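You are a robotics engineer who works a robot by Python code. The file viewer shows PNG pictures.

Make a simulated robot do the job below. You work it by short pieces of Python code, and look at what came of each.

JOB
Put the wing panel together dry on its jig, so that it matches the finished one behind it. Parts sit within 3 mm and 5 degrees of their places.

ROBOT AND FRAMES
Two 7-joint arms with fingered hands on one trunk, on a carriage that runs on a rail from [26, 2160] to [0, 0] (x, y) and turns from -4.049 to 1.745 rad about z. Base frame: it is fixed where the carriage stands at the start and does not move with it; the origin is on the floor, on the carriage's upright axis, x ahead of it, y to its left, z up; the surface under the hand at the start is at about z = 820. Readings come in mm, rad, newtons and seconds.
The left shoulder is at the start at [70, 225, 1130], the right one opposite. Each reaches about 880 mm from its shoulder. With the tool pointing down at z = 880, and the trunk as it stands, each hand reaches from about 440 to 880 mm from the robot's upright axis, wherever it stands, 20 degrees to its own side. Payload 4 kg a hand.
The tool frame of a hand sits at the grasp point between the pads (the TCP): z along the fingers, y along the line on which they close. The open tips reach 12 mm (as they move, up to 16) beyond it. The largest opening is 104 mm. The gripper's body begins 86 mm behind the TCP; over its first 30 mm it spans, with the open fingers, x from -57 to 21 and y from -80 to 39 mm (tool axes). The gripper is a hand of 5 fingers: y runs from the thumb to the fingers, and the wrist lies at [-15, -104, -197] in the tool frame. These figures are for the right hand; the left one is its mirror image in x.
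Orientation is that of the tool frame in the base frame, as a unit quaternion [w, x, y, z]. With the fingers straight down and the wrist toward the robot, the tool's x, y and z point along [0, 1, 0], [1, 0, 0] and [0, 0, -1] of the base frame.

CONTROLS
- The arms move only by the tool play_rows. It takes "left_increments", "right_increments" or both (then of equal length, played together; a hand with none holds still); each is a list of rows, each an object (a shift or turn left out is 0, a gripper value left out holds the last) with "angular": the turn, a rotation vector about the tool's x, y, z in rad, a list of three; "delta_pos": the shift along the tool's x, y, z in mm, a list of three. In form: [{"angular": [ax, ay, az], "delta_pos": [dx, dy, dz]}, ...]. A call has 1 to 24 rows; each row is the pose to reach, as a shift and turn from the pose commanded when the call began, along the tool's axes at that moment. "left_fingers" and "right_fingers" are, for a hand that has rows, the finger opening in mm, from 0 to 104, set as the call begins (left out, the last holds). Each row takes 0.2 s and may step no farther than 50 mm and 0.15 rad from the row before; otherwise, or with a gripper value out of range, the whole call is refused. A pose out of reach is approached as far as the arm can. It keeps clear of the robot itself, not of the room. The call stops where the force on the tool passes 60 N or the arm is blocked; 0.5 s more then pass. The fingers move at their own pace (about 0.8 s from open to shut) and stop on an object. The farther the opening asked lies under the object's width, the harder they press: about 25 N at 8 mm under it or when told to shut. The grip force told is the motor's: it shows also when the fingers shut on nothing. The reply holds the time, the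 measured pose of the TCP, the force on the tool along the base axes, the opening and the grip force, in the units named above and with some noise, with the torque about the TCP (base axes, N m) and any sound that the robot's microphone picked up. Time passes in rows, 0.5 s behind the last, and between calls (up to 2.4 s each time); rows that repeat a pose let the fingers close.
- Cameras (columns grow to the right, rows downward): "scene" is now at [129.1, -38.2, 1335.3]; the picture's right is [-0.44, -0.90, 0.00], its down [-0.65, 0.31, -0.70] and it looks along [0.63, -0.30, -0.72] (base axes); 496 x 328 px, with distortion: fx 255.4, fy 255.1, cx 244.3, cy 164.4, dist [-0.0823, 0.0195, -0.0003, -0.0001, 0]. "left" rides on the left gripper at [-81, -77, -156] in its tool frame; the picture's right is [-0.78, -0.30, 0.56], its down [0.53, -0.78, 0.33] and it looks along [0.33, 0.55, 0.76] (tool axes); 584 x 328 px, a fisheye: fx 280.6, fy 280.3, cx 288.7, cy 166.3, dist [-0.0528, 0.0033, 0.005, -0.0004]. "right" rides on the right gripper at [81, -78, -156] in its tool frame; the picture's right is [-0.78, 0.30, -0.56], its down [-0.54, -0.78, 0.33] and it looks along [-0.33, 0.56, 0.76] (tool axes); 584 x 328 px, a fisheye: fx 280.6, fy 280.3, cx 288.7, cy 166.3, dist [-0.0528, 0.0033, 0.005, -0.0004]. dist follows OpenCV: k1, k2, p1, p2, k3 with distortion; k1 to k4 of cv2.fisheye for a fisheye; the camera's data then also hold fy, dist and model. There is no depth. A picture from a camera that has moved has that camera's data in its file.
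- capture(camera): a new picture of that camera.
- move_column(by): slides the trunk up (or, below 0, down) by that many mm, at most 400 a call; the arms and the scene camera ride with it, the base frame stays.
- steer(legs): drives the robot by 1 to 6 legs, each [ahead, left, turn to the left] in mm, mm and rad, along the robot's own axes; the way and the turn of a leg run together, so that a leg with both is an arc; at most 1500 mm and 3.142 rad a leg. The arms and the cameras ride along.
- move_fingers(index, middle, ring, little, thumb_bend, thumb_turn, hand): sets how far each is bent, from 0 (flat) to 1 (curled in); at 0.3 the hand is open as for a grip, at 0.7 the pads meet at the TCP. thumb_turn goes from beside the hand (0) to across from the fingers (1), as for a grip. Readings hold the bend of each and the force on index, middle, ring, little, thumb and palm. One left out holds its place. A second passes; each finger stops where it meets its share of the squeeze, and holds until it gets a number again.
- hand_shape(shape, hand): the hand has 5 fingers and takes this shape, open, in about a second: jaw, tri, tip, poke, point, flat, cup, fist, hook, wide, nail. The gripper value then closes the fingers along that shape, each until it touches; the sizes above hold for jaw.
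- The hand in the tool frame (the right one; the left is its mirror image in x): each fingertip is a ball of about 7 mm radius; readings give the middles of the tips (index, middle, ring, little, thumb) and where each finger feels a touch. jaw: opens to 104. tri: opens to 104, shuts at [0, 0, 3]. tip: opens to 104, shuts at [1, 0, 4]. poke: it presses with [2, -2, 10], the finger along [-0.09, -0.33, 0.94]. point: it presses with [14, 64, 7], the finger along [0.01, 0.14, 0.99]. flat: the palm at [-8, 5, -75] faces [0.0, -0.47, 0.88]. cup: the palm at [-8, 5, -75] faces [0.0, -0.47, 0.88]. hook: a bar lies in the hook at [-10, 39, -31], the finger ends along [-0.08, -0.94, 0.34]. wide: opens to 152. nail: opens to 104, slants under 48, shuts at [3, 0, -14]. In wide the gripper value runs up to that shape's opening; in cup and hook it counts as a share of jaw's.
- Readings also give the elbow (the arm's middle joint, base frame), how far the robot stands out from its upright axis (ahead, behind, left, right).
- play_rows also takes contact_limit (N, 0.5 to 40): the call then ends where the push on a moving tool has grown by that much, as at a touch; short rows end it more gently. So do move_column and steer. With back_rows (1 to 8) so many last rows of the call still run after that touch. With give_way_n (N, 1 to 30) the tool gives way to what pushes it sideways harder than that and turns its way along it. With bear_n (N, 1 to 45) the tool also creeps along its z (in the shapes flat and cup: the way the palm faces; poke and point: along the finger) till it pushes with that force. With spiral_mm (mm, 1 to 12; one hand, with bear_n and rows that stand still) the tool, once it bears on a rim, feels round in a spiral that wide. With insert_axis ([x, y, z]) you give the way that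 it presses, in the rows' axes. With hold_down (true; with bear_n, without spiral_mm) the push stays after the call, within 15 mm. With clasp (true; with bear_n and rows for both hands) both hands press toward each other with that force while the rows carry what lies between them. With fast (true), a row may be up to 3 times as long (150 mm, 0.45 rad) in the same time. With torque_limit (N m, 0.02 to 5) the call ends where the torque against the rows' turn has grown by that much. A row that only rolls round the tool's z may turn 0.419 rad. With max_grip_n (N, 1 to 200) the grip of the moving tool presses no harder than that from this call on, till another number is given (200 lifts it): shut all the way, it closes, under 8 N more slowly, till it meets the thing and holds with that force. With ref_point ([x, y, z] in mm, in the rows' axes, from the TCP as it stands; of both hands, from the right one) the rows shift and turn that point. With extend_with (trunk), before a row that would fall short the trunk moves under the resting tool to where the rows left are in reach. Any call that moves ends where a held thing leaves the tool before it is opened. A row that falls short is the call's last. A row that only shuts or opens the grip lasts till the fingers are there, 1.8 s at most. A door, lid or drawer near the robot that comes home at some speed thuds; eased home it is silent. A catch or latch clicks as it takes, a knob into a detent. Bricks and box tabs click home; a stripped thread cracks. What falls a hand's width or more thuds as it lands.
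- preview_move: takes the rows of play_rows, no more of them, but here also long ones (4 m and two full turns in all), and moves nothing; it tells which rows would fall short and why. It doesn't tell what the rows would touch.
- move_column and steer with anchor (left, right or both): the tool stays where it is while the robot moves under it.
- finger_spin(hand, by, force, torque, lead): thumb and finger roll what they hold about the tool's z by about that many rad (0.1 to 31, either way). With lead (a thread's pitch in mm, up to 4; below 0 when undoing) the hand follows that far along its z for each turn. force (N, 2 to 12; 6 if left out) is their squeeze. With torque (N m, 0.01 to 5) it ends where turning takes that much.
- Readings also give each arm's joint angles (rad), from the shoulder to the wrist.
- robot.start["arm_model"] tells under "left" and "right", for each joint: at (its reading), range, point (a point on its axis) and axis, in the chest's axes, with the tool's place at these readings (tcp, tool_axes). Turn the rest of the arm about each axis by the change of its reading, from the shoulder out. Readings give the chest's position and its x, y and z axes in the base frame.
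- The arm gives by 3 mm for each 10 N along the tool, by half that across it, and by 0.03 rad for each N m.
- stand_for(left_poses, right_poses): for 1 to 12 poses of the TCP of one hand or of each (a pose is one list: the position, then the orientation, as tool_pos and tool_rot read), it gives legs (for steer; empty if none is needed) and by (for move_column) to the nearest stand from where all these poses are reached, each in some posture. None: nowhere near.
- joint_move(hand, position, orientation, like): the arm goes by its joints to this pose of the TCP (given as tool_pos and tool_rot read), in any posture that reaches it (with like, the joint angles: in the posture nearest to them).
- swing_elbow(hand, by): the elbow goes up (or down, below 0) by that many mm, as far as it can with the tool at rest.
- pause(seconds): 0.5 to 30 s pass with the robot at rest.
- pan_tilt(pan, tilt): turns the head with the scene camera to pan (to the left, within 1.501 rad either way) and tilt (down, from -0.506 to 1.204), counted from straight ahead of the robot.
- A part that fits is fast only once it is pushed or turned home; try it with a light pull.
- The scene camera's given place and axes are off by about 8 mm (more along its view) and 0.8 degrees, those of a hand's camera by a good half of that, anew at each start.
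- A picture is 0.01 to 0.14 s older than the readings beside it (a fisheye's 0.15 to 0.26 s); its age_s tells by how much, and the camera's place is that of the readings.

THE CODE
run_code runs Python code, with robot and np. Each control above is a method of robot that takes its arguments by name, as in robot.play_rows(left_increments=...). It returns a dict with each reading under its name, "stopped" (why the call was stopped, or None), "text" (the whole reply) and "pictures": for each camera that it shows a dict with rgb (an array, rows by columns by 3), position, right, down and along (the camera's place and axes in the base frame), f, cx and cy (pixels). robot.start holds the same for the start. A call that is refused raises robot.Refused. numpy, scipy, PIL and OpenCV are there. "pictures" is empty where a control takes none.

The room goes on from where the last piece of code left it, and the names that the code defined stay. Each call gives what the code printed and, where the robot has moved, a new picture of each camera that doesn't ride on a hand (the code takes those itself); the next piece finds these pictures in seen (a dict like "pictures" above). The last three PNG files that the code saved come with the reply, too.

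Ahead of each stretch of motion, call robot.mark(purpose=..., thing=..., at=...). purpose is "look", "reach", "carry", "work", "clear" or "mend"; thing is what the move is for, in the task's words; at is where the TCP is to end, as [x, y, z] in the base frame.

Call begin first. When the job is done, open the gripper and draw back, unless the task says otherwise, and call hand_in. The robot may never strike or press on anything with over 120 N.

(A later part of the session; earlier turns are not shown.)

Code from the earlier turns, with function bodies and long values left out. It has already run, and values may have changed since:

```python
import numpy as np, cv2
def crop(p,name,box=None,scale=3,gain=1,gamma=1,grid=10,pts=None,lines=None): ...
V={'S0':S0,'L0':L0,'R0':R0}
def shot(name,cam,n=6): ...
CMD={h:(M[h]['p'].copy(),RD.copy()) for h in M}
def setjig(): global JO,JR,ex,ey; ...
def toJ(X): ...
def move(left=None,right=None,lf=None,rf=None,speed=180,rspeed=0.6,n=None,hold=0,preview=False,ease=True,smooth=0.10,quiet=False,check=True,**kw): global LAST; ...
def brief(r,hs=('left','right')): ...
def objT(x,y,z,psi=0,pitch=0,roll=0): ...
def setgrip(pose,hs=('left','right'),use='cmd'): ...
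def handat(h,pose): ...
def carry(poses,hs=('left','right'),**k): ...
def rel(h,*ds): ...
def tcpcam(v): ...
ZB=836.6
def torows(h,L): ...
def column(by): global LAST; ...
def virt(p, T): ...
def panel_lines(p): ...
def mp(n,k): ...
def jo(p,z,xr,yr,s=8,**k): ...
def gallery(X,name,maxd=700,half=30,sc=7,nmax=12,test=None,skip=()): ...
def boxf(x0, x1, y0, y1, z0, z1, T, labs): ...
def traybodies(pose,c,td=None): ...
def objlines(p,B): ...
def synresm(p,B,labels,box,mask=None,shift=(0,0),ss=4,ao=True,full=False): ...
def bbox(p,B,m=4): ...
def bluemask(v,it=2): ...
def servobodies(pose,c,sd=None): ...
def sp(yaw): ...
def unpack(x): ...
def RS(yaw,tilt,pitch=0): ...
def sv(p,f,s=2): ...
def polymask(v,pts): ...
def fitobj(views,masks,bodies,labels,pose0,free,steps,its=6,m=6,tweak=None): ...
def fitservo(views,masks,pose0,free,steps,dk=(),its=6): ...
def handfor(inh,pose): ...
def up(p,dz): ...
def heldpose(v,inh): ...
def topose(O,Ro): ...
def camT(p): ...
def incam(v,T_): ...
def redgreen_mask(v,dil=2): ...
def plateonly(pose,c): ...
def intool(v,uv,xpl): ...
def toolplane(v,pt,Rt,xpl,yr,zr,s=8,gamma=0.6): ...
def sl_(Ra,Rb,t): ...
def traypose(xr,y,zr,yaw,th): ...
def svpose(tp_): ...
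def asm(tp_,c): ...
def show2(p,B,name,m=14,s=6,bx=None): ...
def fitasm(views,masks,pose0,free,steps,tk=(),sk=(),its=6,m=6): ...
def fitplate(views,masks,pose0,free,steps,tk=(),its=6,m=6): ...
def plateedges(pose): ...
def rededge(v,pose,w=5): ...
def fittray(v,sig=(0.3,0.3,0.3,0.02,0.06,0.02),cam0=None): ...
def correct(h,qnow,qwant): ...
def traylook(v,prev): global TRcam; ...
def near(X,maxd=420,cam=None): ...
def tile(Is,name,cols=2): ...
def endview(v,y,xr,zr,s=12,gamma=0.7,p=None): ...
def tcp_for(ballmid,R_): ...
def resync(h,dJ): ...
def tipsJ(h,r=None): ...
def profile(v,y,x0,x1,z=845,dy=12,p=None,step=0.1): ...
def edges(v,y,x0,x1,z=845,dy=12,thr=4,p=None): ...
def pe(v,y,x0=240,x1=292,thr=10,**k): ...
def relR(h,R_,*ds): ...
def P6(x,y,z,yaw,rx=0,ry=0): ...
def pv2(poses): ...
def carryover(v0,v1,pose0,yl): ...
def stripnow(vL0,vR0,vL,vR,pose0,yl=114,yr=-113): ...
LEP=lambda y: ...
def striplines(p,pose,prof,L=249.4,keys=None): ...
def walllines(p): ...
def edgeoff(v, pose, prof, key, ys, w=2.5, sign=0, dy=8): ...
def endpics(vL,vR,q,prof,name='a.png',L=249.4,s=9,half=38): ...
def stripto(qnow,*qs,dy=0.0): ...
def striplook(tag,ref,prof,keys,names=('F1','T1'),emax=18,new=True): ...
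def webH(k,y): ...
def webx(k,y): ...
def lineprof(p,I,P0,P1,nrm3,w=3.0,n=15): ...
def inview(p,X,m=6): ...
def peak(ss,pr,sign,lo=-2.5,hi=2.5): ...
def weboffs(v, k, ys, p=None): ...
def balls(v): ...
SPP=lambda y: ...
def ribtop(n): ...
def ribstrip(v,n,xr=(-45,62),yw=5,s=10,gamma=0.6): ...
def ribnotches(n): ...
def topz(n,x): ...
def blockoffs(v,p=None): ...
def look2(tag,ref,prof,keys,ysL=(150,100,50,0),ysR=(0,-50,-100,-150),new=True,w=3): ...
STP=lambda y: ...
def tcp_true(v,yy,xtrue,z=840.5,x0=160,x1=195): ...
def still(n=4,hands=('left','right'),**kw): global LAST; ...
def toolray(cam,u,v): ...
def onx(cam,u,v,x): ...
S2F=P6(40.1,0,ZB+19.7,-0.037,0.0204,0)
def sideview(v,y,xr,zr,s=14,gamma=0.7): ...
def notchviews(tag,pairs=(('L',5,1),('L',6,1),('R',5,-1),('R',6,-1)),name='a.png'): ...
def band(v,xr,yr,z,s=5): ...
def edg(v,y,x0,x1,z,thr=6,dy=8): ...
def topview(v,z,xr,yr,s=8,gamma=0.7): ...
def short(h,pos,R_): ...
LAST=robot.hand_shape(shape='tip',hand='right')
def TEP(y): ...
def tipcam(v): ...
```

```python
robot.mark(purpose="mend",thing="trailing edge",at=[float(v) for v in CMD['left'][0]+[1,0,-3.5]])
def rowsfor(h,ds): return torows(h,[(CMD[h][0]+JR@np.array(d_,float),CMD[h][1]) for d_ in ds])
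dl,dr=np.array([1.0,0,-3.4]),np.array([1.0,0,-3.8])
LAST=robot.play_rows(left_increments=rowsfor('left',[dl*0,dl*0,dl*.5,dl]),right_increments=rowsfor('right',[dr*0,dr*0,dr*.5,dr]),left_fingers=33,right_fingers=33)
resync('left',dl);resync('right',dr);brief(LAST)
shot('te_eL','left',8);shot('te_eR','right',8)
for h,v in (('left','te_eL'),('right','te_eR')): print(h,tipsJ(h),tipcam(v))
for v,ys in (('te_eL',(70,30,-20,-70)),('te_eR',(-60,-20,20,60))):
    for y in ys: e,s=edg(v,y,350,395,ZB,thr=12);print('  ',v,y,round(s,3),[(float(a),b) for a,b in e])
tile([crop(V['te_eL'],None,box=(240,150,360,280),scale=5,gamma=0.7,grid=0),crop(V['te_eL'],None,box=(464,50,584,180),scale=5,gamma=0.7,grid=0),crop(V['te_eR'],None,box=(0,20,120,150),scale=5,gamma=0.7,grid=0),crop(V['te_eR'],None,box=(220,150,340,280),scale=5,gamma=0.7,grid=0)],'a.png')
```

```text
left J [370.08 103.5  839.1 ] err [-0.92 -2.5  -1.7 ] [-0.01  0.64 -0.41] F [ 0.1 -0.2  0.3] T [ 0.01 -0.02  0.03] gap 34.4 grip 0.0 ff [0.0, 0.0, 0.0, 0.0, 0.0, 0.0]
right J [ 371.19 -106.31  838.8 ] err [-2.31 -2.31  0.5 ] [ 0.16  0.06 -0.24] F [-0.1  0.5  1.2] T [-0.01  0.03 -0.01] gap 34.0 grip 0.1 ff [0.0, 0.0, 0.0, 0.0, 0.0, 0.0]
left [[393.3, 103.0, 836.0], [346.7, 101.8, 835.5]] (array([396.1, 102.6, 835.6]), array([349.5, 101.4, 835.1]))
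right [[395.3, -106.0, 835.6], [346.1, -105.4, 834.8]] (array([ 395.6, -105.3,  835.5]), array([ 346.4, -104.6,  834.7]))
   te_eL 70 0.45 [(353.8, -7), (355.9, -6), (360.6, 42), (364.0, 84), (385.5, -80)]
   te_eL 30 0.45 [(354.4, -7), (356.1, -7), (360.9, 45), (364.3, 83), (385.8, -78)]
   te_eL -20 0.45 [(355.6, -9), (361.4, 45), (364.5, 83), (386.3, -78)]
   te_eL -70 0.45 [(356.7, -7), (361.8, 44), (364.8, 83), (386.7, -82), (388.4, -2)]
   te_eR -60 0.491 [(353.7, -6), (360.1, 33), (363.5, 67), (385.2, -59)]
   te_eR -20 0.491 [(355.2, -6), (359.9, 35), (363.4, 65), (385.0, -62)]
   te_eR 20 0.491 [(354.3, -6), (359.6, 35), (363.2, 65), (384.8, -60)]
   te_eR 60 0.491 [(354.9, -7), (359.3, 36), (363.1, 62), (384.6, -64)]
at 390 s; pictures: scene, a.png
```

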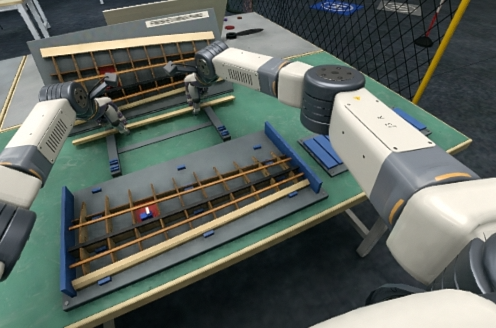

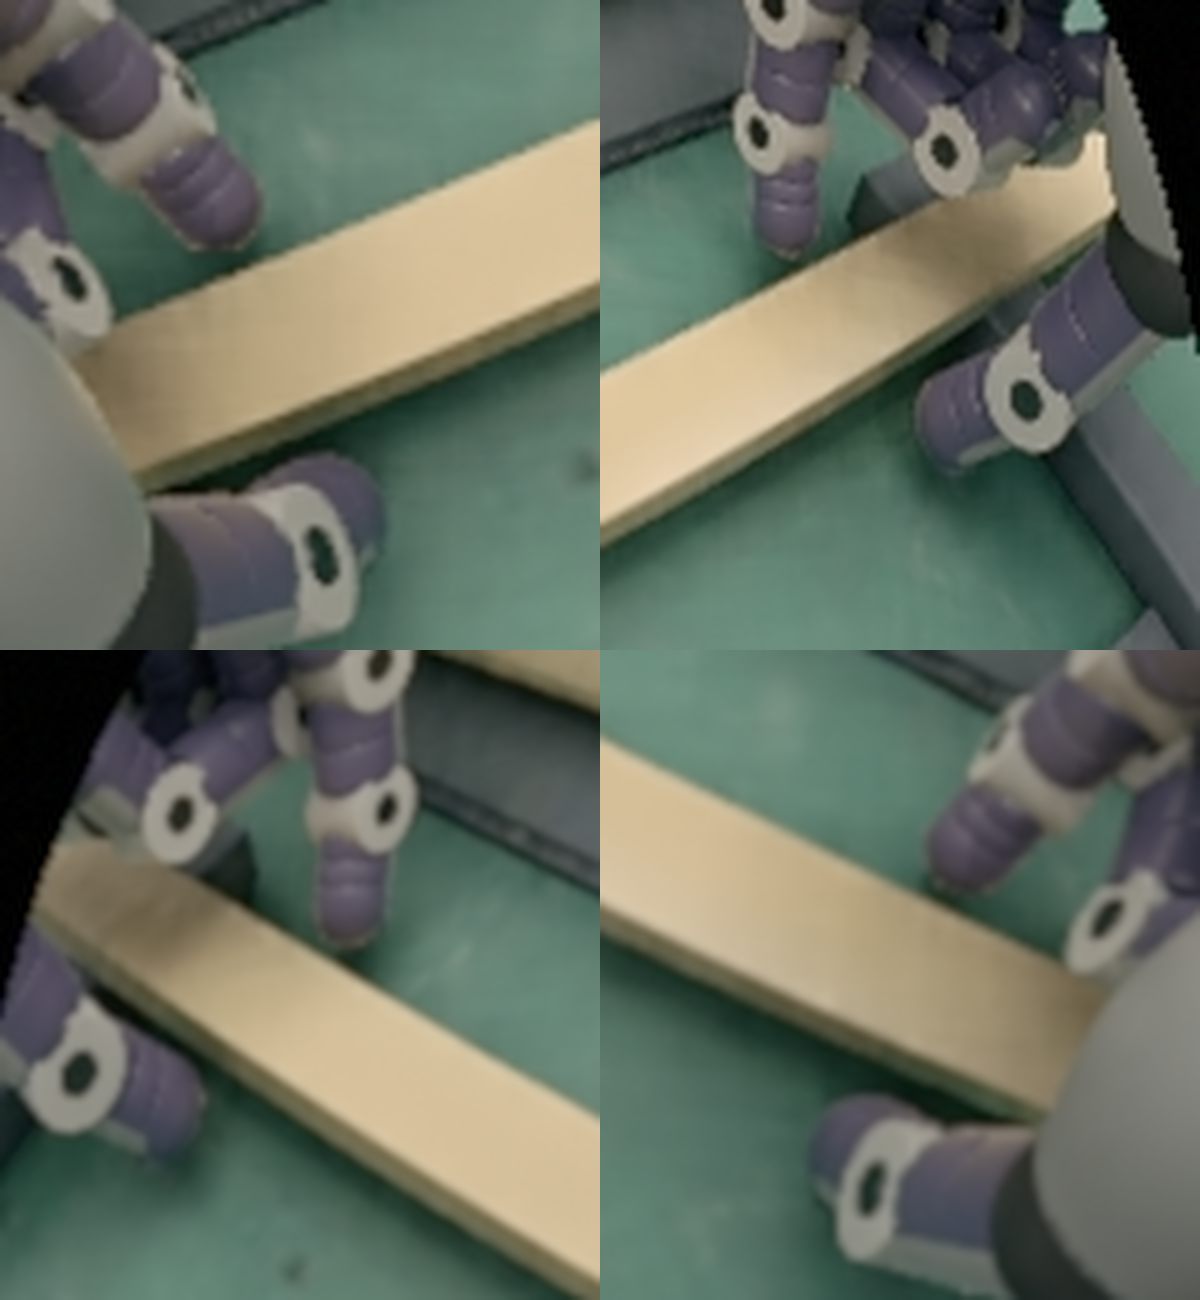

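```python
robot.mark(purpose="reach",thing="trailing edge",at=[float(v) for v in CMD['left'][0]+[0,0,-1]])
move(left=rel('left',(0.3,0,-1.1)),right=rel('right',(0.5,0,-0.8)),n=1,hold=5,lf=0,rf=0,max_grip_n=5)
for h in ('left','right'):
    print(h,LAST[h+'_finger_gap'],LAST[h+'_finger forces'],LAST.get(h+'_touch'),LAST[h+'_fingertips'][0],LAST[h+'_fingertips'][4])
shot('te_fL','left',8);shot('te_fR','right',8)
for h,v in (('left','te_fL'),('right','te_fR')): print(h,tipsJ(h),tipcam(v))
for v,ys in (('te_fL',(70,30,-20,-70)),('te_fR',(-60,-20,20,60))):
    for y in ys: e,s=edg(v,y,350,395,ZB,thr=12);print('  ',v,y,round(s,3),[(float(a),b) for a,b in e])
def pinchpics(tag,name='a.png'):
    tile([crop(V[tag+'L'],None,box=(240,150,360,280),scale=5,gamma=0.7,grid=0),crop(V[tag+'L'],None,box=(464,50,584,180),scale=5,gamma=0.7,grid=0),crop(V[tag+'R'],None,box=(0,20,120,150),scale=5,gamma=0.7,grid=0),crop(V[tag+'R'],None,box=(220,150,340,280),scale=5,gamma=0.7,grid=0)],name)
pinchpics('te_f')
```

```text
left J [372.78 103.13 837.2 ] err [ 1.48 -2.87 -2.5 ] [-0.01  0.64 -0.41] F [ 0.2 -0.2 -0.2] T [ 0.01 -0.03  0.  ] gap 19.7 grip 4.9 ff [4.5, 0.0, 0.0, 0.0, 4.4, 0.0]
right J [ 372.01 -107.6   838.4 ] err [-1.99 -3.6   0.9 ] [ 0.16  0.06 -0.24] F [0.7 0.8 1. ] T [-0.02 -0.03  0.  ] gap 20.0 grip 4.9 ff [5.2, 0.0, 0.0, 0.1, 5.2, 0.0]
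left 19.7 [4.5, 0.0, 0.0, 0.0, 4.4, 0.0] [[-0.4, 11.9, 3.4], None, None, None, [-0.3, -12.5, 2.9]] [0.0, 16.5, 4.2] [-0.1, -18.8, 3.2]
right 20.0 [5.2, 0.0, 0.0, 0.1, 5.2, 0.0] [[-0.7, 11.9, 4.6], None, None, None, [-0.5, -11.8, 3.0]] [1.0, 17.1, 5.0] [0.3, -18.4, 3.2]
left [[389.4, 101.8, 833.6], [354.1, 101.9, 833.8]] (array([388.9, 103.2, 835. ]), array([353.6, 103.2, 835.2]))
right [[389.3, -105.9, 834.2], [353.7, -106.5, 834.7]] (array([ 390.2, -103.9,  832.7]), array([ 354.7, -104.6,  833.2]))
   te_fL 70 0.454 [(354.0, -7), (361.0, 41), (364.6, 81), (386.0, -78)]
   te_fL 30 0.454 [(354.3, -6), (361.0, 42), (364.5, 78), (386.1, -78)]
   te_fL -20 0.454 [(355.3, -8), (361.2, 45), (364.4, 79), (386.3, -76)]
   te_fL -70 0.454 [(356.0, -6), (361.2, 42), (364.4, 82), (386.3, -77), (388.0, -3)]
   te_fR -60 0.487 [(355.2, -6), (360.8, 33), (364.3, 70), (385.9, -59)]
   te_fR -20 0.487 [(356.1, -6), (360.9, 35), (364.5, 67), (386.1, -63)]
   te_fR 20 0.487 [(356.3, -6), (360.9, 37), (364.7, 65), (386.1, -64)]
   te_fR 60 0.487 [(356.4, -7), (361.0, 37), (364.9, 62), (386.1, -65)]
at 392 s; pictures: scene, a.png
```

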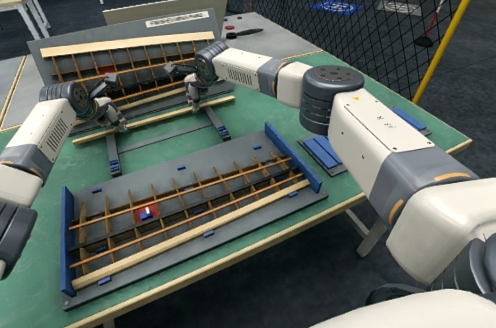

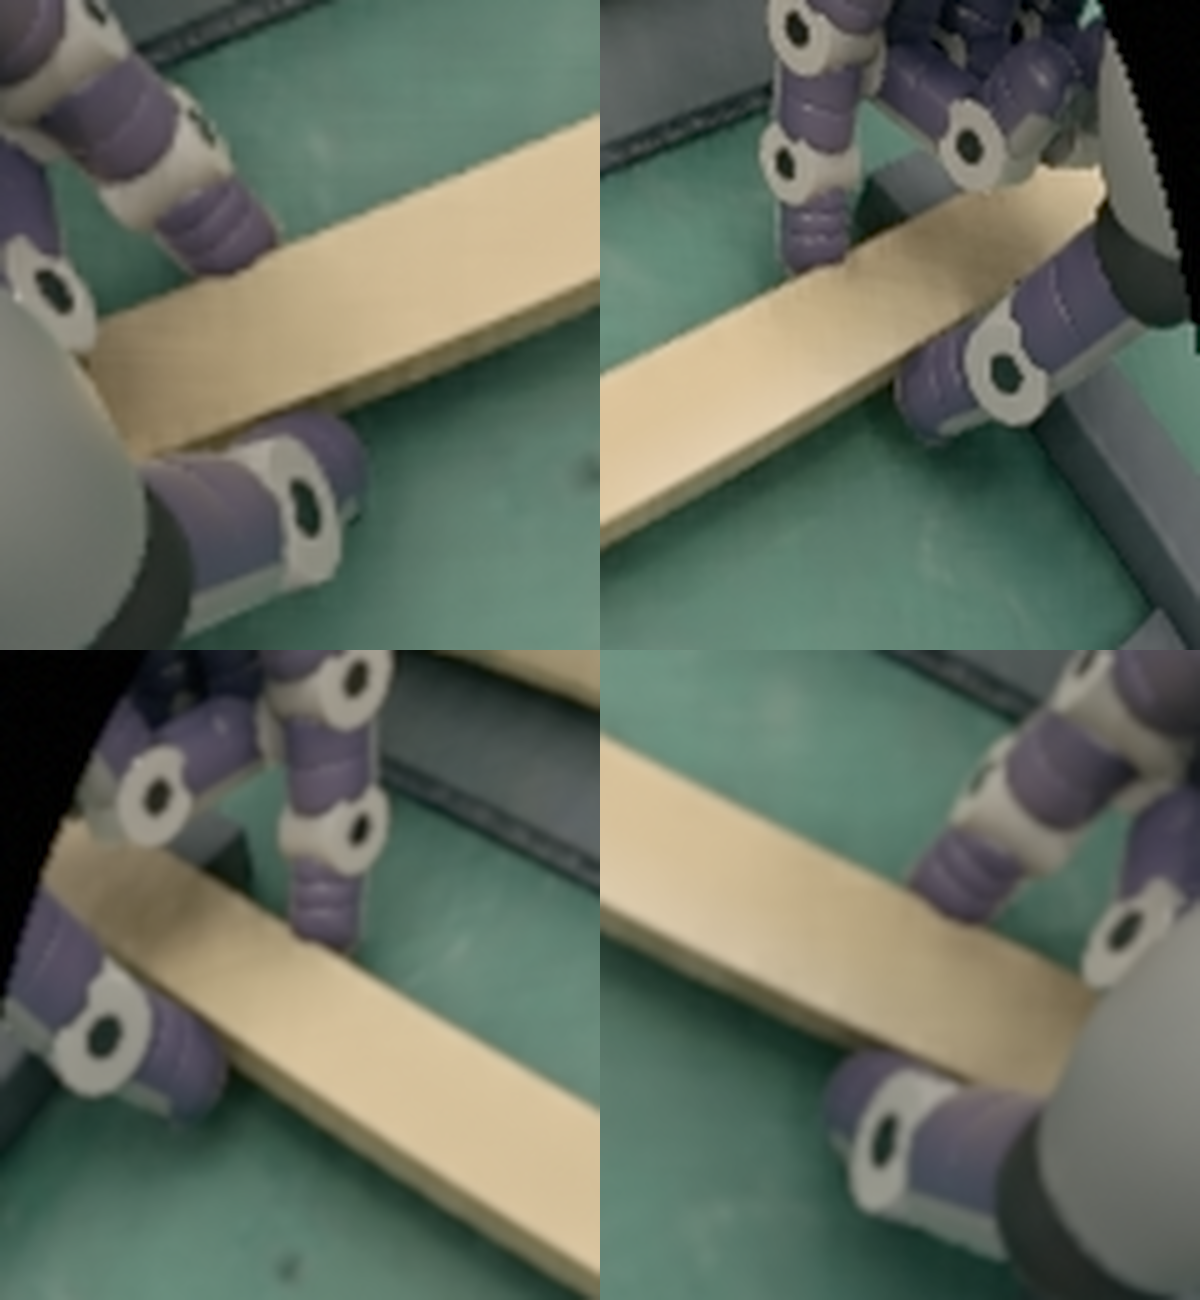

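```python
TE0=P6(361.6,1.6,835.0,0.0)
TEref=('te_fL','te_fR',TE0,101,-107)
TEF=P6(107.5,0,ZB,-0.0925)
setgrip(TE0)
hov=P6(108.3,3.5,ZB+26,-0.0925,0.05)
print(pv2([up(hov,-60),up(TEF,7-60)]))
for q_ in (hov,):
    O,Ro=objT(*q_);print([toJ(O+Ro@np.array([0,y,0])).round(1) for y in (250.4,-250.4)])
for h in ('left','right'): print(h,toJ(handat(h,TEF)[0]).round(1))
robot.mark(purpose="carry",thing="trailing edge",at=[float(v) for v in handat('left',up(TEF,7))[0]])
column(60)
for h in ('left','right'):
    print(h,LAST[h+'_finger_gap'],LAST[h+'_finger forces'],LAST.get(h+'_touch'))
q=look2('te_g',TEref,TEP,(('FB',1),('FT',1),('BT',-1)),ysL=(70,20,-30),ysR=(-60,-10,40),w=1.8)
pinchpics('te_g')
```

```text
every row is in reach
left fingertips at the last pose, as now bent (base frame): [[585.0, 23.0, 784.0], [566.0, 52.0, 836.0], [565.0, 71.0, 837.0], [565.0, 83.0, 838.0], [550.0, 27.0, 784.0]]
right fingertips at the last pose, as now bent (base frame): [[564.0, -186.0, 783.0], [540.0, -202.0, 839.0], [534.0, -219.0, 843.0], [533.0, -231.0, 846.0], [530.0, -182.0, 782.0]]
[array([131.4, 252.5, 875.1]), array([  85.2, -245.5,  850.1])]
left [126.8 103.1 841.3]
right [ 110.1 -106.3  839.1]
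left J [373.38 103.54 895.9 ] err [ 2.08 -2.46 -3.8 ] [-0.02  0.62 -0.49] F [0.2 0.9 1. ] T [-0.01 -0.01  0.01] gap 19.5 grip 5.3 ff [4.5, 0.0, 0.0, 0.0, 4.5, 0.0]
right J [ 373.8  -106.87  896.4 ] err [-0.2  -2.87 -1.1 ] [-0.    0.22 -0.23] F [0.1 0.1 0.7] T [-0.05  0.06  0.  ] gap 19.5 grip 4.9 ff [5.1, 0.0, 0.0, 0.0, 5.1, 0.0]
chest 1093.4 [0.9, -1.4, 1152.0]
left 19.5 [4.5, 0.0, 0.0, 0.0, 4.5, 0.0] [[-0.1, 11.7, 4.3], None, None, None, [-0.1, -11.7, 2.2]]
right 19.5 [5.1, 0.0, 0.0, 0.0, 5.1, 0.0] [[-0.6, 12.2, 4.1], None, None, None, [0.4, -11.7, 2.7]]
te_gL []
te_gR []
  L [362.4 102.1 893.4] [-0.1 -0.   0.2] R [ 362.  -106.5  895. ] [-0.  0.  0.] -> [362.2182, 0.8394, 894.1592, -0.002, -0.0076, 0.0015]
now FB [0.3, 0.3, 0.4] [0.6, 0.8, 0.5]
now FT [0.3, 0.3, 0.2] [0.3, 0.5, 0.7]
now BT [0.2, 0.1, 0.1] [0.4, 0.6, 0.7]
A [None, None, None] [None, None, None]
B [None, None, None] [None, None, None]
at 393 s; pictures: scene, a.png
```

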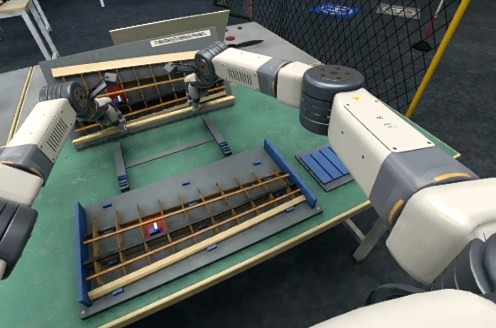

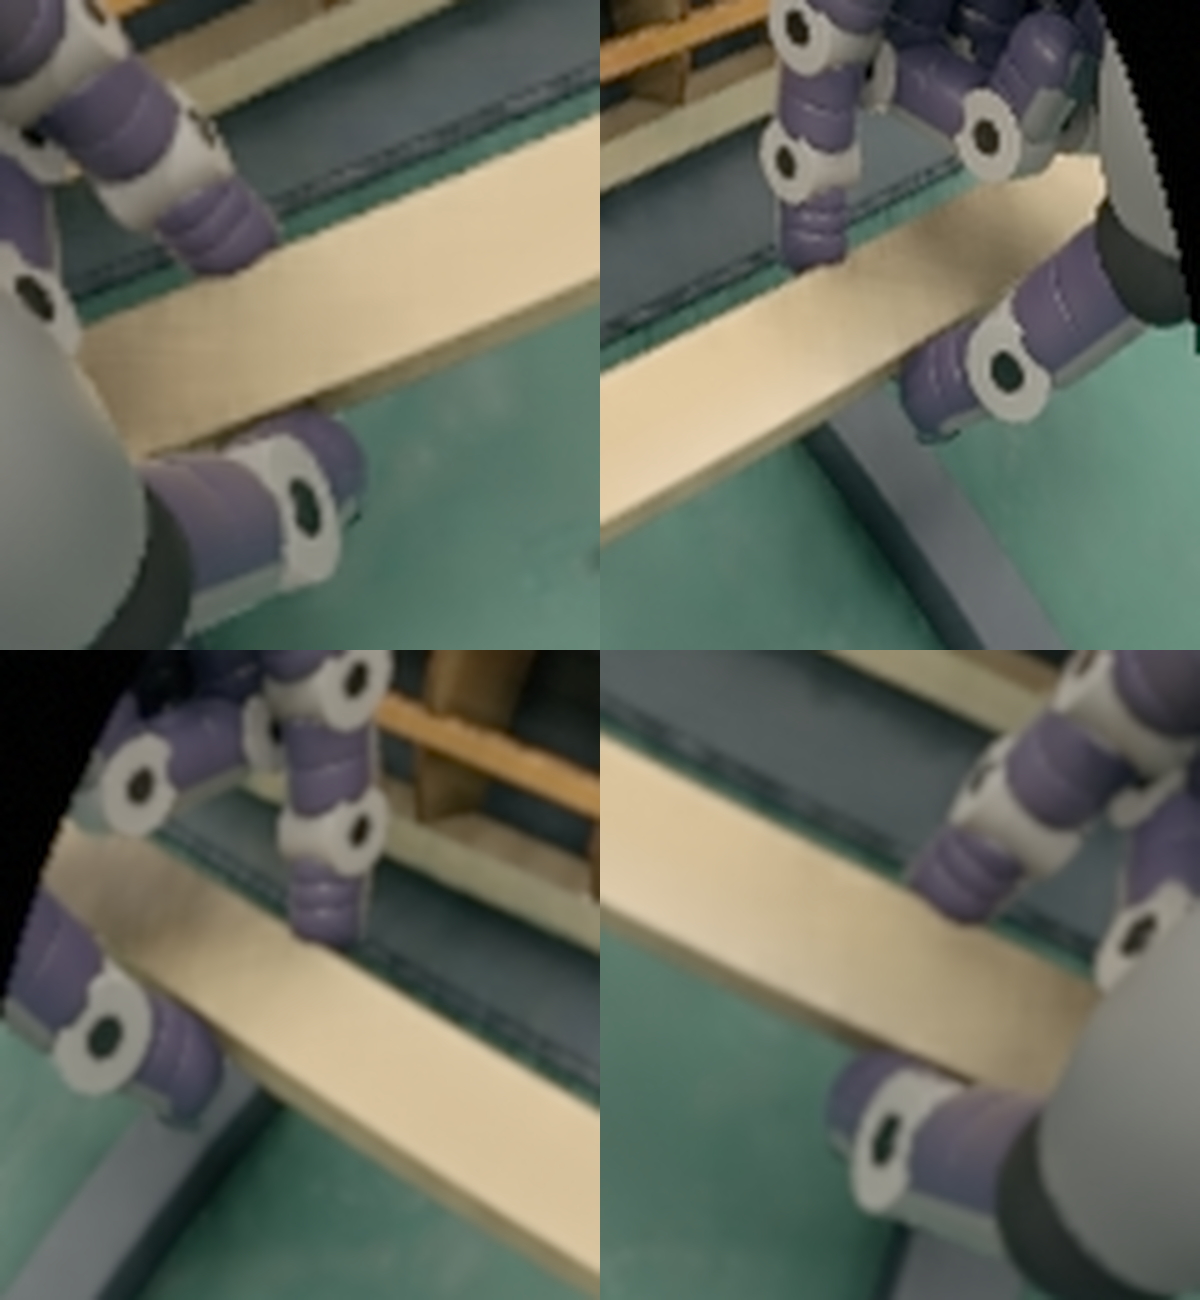

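```python
qn=P6(362.4,0.8,894.2,-0.002,-0.0076,0)
setgrip(qn)
path=[P6(250,4,897,-0.04,0.005),P6(128,6,893,-0.087,0.03),P6(109.5,6,871,-0.0925,0.055)]
print(pv2(path))
carry(path,speed=130)
for h in ('left','right'):
    print(h,LAST[h+'_finger_gap'],LAST[h+'_finger forces'],LAST.get(h+'_touch'),LAST[h+'_elbow'])
q=look2('te_h',TEref,TEP,(('FB',1),('FT',1),('BT',-1)),ysL=(70,20,-30),ysR=(-60,-10,40),w=2.2)
endpics('te_hL','te_hR',q,TEP,'c.png',L=250.4)
sv(V['te_hL'],'a.png');sv(V['te_hR'],'b.png')
```

```text
every row is in reach
left fingertips at the last pose, as now bent (base frame): [[587.0, 30.0, 880.0], [568.0, 57.0, 935.0], [567.0, 75.0, 937.0], [568.0, 87.0, 939.0], [552.0, 34.0, 880.0]]
right fingertips at the last pose, as now bent (base frame): [[566.0, -179.0, 864.0], [542.0, -199.0, 921.0], [537.0, -217.0, 924.0], [535.0, -229.0, 926.0], [531.0, -175.0, 864.0]]
left J [129.77 109.66 881.8 ] err [ 1.95  0.24 -1.27] [ 0.01  0.19 -0.39] F [-0.4 -0.6  0.2] T [ 0.01 -0.05  0.  ] gap 18.7 grip 5.1 ff [4.6, 0.1, 0.1, 0.0, 4.5, 0.0]
right J [ 111.39 -100.92  866.5 ] err [-0.19 -1.5  -1.24] [ 0.18 -0.22 -0.09] F [0.3 1.8 0.8] T [0.01 0.02 0.04] gap 18.3 grip 5.2 ff [4.8, 0.0, 0.0, 0.0, 4.7, 0.0]
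left 18.7 [4.6, 0.1, 0.1, 0.0, 4.5, 0.0] [[-1.4, 11.9, 4.5], None, None, None, [-0.7, -11.6, 3.0]] [308.7, 372.7, 961.6]
right 18.3 [4.8, 0.0, 0.0, 0.0, 4.7, 0.0] [[0.1, 11.9, 4.3], None, None, None, [1.4, -12.4, 2.5]] [271.6, -497.9, 1118.2]
te_hL [('B1', 0.44, 0.03)]
te_hR [('B1', 0.02, 0.13)]
  L [119.  108.8 879.3] [-5.3  3.5 -0.4] R [  99.6 -101.1  862.4] [-5.1  3.7 -0.3] -> [109.5618, 6.8958, 871.1056, -0.092, 0.0807, -0.0061]
now FB [None, 0.0, 0.4] [1.9, 2.0, 2.0]
now FT [0.1, 0.3, 0.5] [-0.4, -0.4, -0.4]
now BT [0.2, 0.5, 0.8] [-0.3, -0.2, -0.2]
A [None, (0.61, 0.01), None] [None, None, None]
B [(0.39, 0.44), (0.24, 0.52), (0.23, 0.4)] [(-0.36, -0.23), (-0.3, 0.0), (-0.13, 0.14)]
at 396 s; pictures: scene, c.png, a.png, b.png
```

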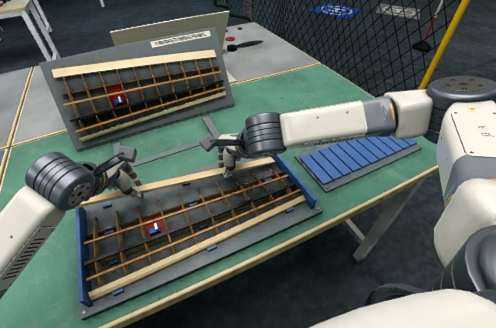

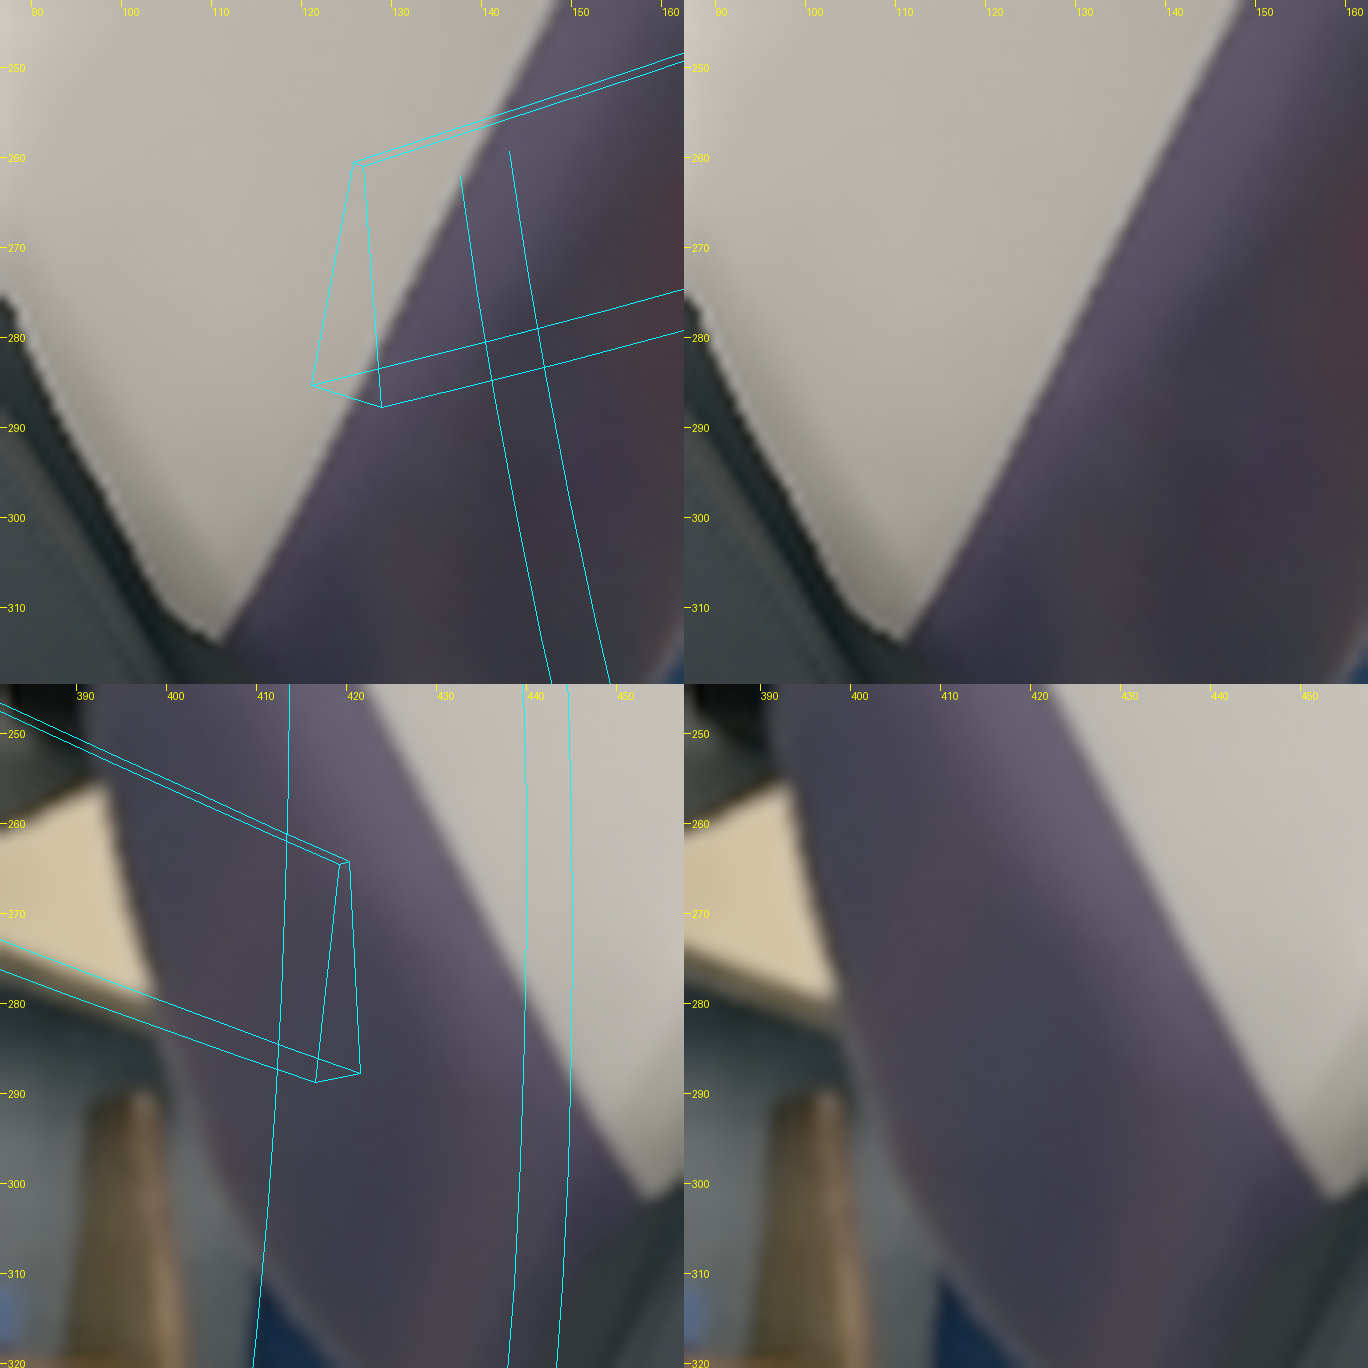

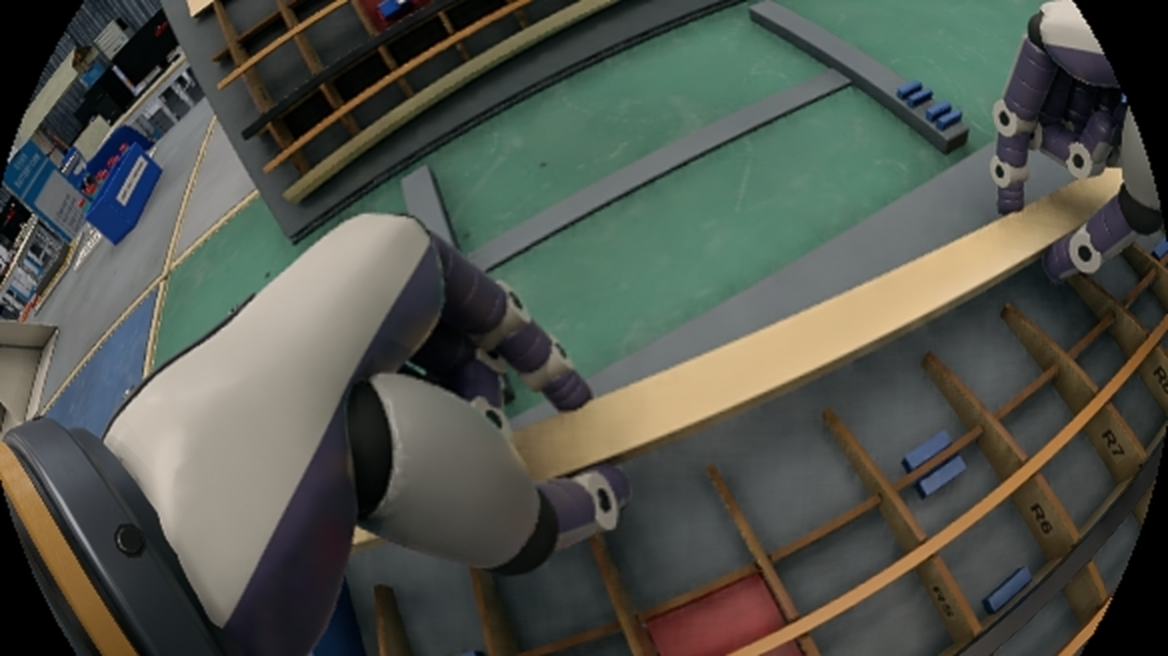

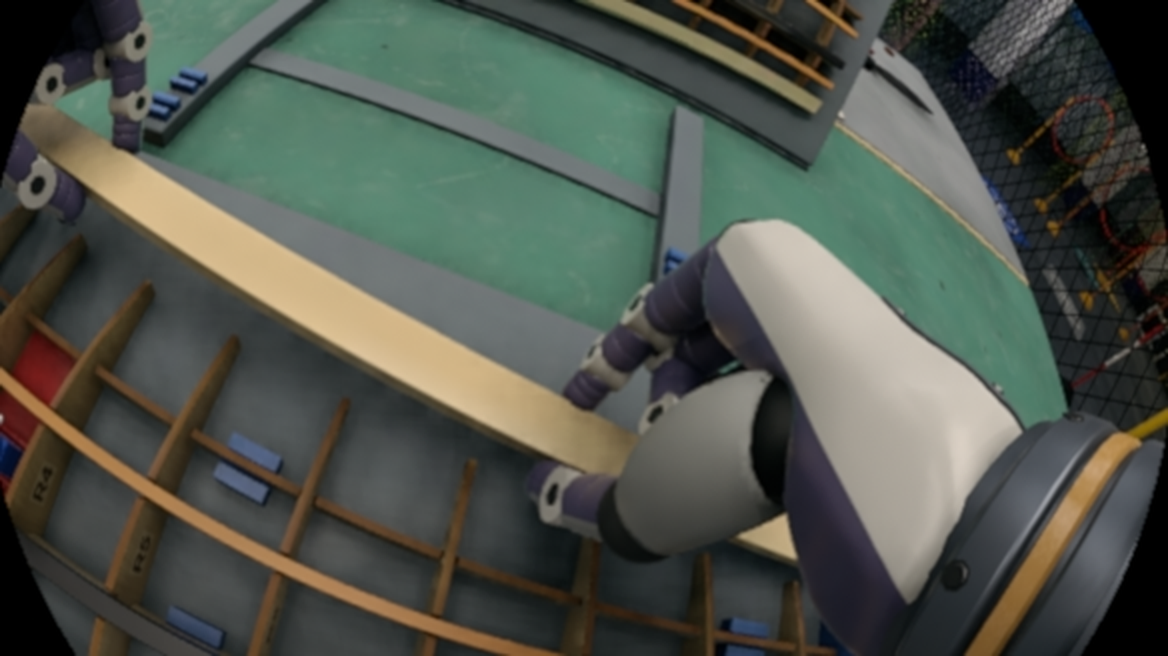

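```python
for v,ys in (('te_hL',(60,10,-40,-90)),('te_hR',(50,0,-50,-100))):
    print(v,toJ(V[v]['position']).round(0),edgeoff(v,up(S2F,-1),STP,'FT',ys,sign=1,w=3),edgeoff(v,up(S2F,-1),STP,'BT',ys,sign=-1,w=3))
qn=P6(109.6,6.9,871.1,-0.092,0.079,0)
move(**stripto(qn,P6(109.0,1.5,867.5,-0.0925,0.055,0),P6(109.0,-3,867.5,-0.0925,0.055,0),dy=0.3),speed=7,contact_limit=1.8,ease=False)
print(LAST['stopped'])
for h in ('left','right'):
    print(h,LAST[h+'_finger_gap'],LAST[h+'_finger forces'],LAST.get(h+'_touch'))
q=look2('te_i',TEref,TEP,(('FT',1),('BT',-1)),ysL=(70,20,-30),ysR=(-60,-10,40),w=2.2)
pinchpics('te_i')
```

```text
te_hL [  45.   84. 1053.] [1.1, 1.0, 0.9, 0.8] [0.9, 1.0, 1.0, 0.9]
te_hR [  32.  -53. 1032.] [0.6, 0.6, 0.5, 0.5] [0.8, 0.6, 0.5, 0.5]
STOPPED: stopped in row 10 (right hand): the force on the tool changed by as much as was asked; the commanded pose now lies on the row's line, as far along as the tool got
left J [130.2  100.26 875.7 ] err [ 2.91  0.   -1.28] [ 0.34  0.8  -0.5 ] F [0.6 0.5 0.1] T [ 0.01 -0.01 -0.02] gap 18.9 grip 4.9 ff [4.8, 0.0, 0.0, 0.0, 4.5, 0.0]
right J [ 110.21 -108.93  866.6 ] err [-0.72  0.   -0.08] [ 0.08 -0.13  0.02] F [ 0.   1.1 -0.2] T [ 0.   -0.01  0.04] gap 17.9 grip 5.1 ff [4.6, 0.0, 0.0, 0.0, 4.8, 0.0]
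stopped in row 10 (right hand): the force on the tool changed by as much as was asked; the commanded pose now lies on the row's line, as far along as the tool got
left 18.9 [4.8, 0.0, 0.0, 0.0, 4.5, 0.0] [[-1.2, 12.7, 3.3], None, None, None, [0.2, -11.4, 2.8]]
right 17.9 [4.6, 0.0, 0.0, 0.0, 4.8, 0.0] [[0.0, 10.7, 3.2], None, None, None, [0.2, -13.2, 2.8]]
te_iL [('B1', 0.54, 0.02)]
te_iR [('B1', 0.46, 0.12)]
  L [119.2  98.9 871.9] [-5.3  2.6  0.1] R [  99.6 -107.5  864.2] [-5.1  2.  -0.3] -> [109.6622, -1.2923, 868.1667, -0.0947, 0.0376, -0.0022]
now FT [-0.2, -0.3, -0.5] [-0.4, -0.1, 0.2]
now BT [0.0, -0.2, -0.4] [-0.1, 0.2, 0.6]
A [None, None, (None, -0.63)] [None, None, None]
B [(0.51, 0.57), (0.33, 0.62), (0.45, 0.48)] [(0.15, 0.34), (0.21, 0.53), (0.37, 0.63)]
at 399 s; pictures: scene, a.png
```

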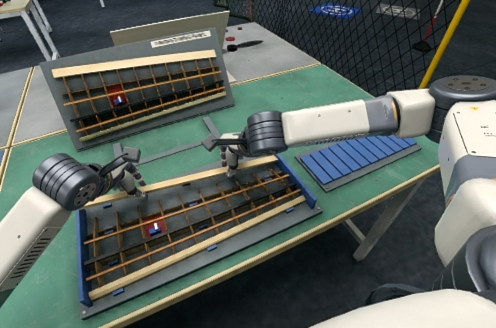

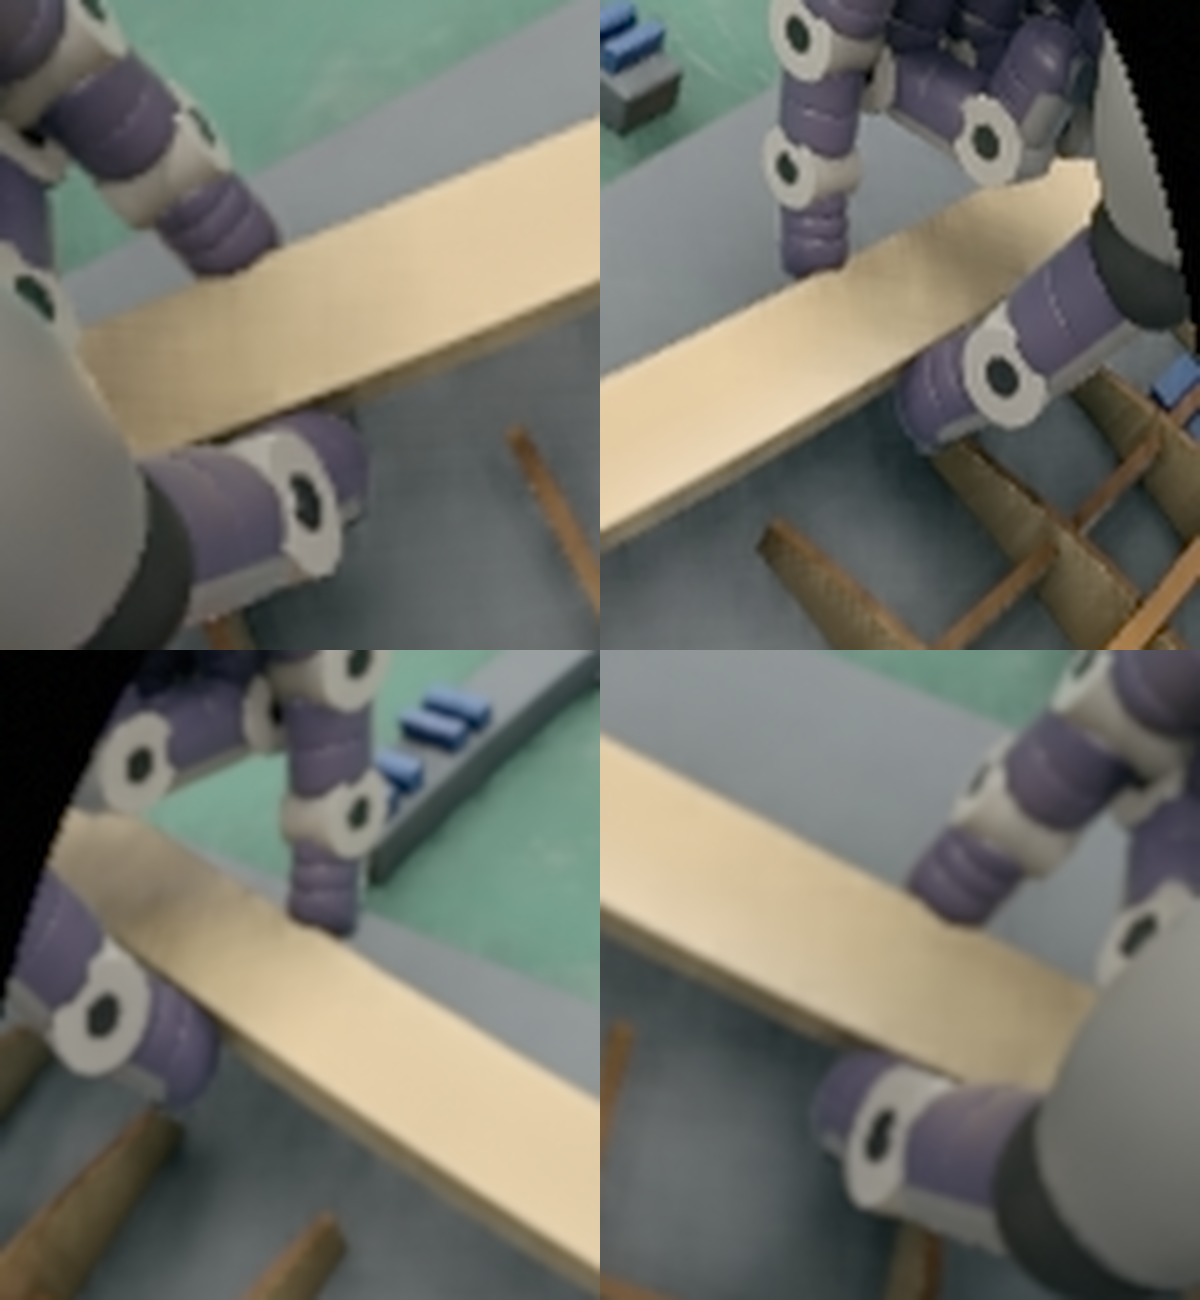

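```python
qn=P6(109.1,-1.3,868.2,-0.0947,0.042,0)
move(**stripto(qn,P6(108.9,-1.0,863,-0.093,0.018,0),P6(108.6,-0.2,848.8,-0.0925,0.0,0)),speed=14,contact_limit=2.2,ease=False)
print(LAST['stopped'])
for h in ('left','right'):
    print(h,LAST[h+'_finger_gap'],LAST[h+'_finger forces'],LAST.get(h+'_touch'))
q=look2('te_j',TEref,TEP,(('FT',1),('BT',-1)),ysL=(70,20,-30),ysR=(-60,-10,40),w=2.2)
sv(V['te_jL'],'a.png');sv(V['te_jR'],'b.png')
tile([topview('te_jL',ZB+7.3,(90,150),(-90,90),s=7),topview('te_jR',ZB+7.3,(90,150),(-90,90),s=7)],'c.png',cols=1)
```

```text
left J [127.39 100.92 852.4 ] err [ 0.79 -0.76 -0.85] [-0.07  0.81 -0.8 ] F [ 0.1 -1.9 -0.2] T [ 0.03 -0.02  0.03] gap 18.9 grip 5.1 ff [4.5, 0.0, 0.0, 0.1, 4.6, 0.0]
right J [ 110.12 -109.74  852.1 ] err [-0.55 -1.94  0.33] [ 0.44 -0.21  0.02] F [ 0.7  1.5 -0.3] T [ 0.04 -0.02  0.  ] gap 20.3 grip 5.3 ff [5.0, 0.0, 0.0, 0.0, 5.1, 0.1]
None
left 18.9 [4.5, 0.0, 0.0, 0.1, 4.6, 0.0] [[-0.3, 12.4, 4.2], None, None, None, [-0.7, -11.6, 3.4]]
right 20.3 [5.0, 0.0, 0.0, 0.0, 5.1, 0.1] [[0.2, 11.7, 4.1], None, None, None, [0.0, -12.0, 3.5]]
te_jL [('B1', -0.58, 0.03)]
te_jR [('B1', -0.95, 0.14)]
  L [116.4 101.3 850.2] [-5.4 -0.3  0.3] R [  97.9 -107.6  849.9] [-5.   0.1 -0.3] -> [107.4013, -0.1409, 850.0701, -0.0884, 0.0012, -0.0002]
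now FT [0.3, 0.5, 0.8] [-0.1, -0.1, -0.1]
now BT [0.3, 0.6, 0.8] [0.1, 0.0, 0.1]
A [None, (0.76, -1.52), None] [None, (-1.93, None), None]
B [(-0.51, -0.46), (-0.67, -0.41), (-0.63, -0.5)] [(-1.16, -1.0), (-1.11, -0.84), (-1.0, -0.73)]
at 401 s; pictures: scene, a.png, b.png, c.png
```

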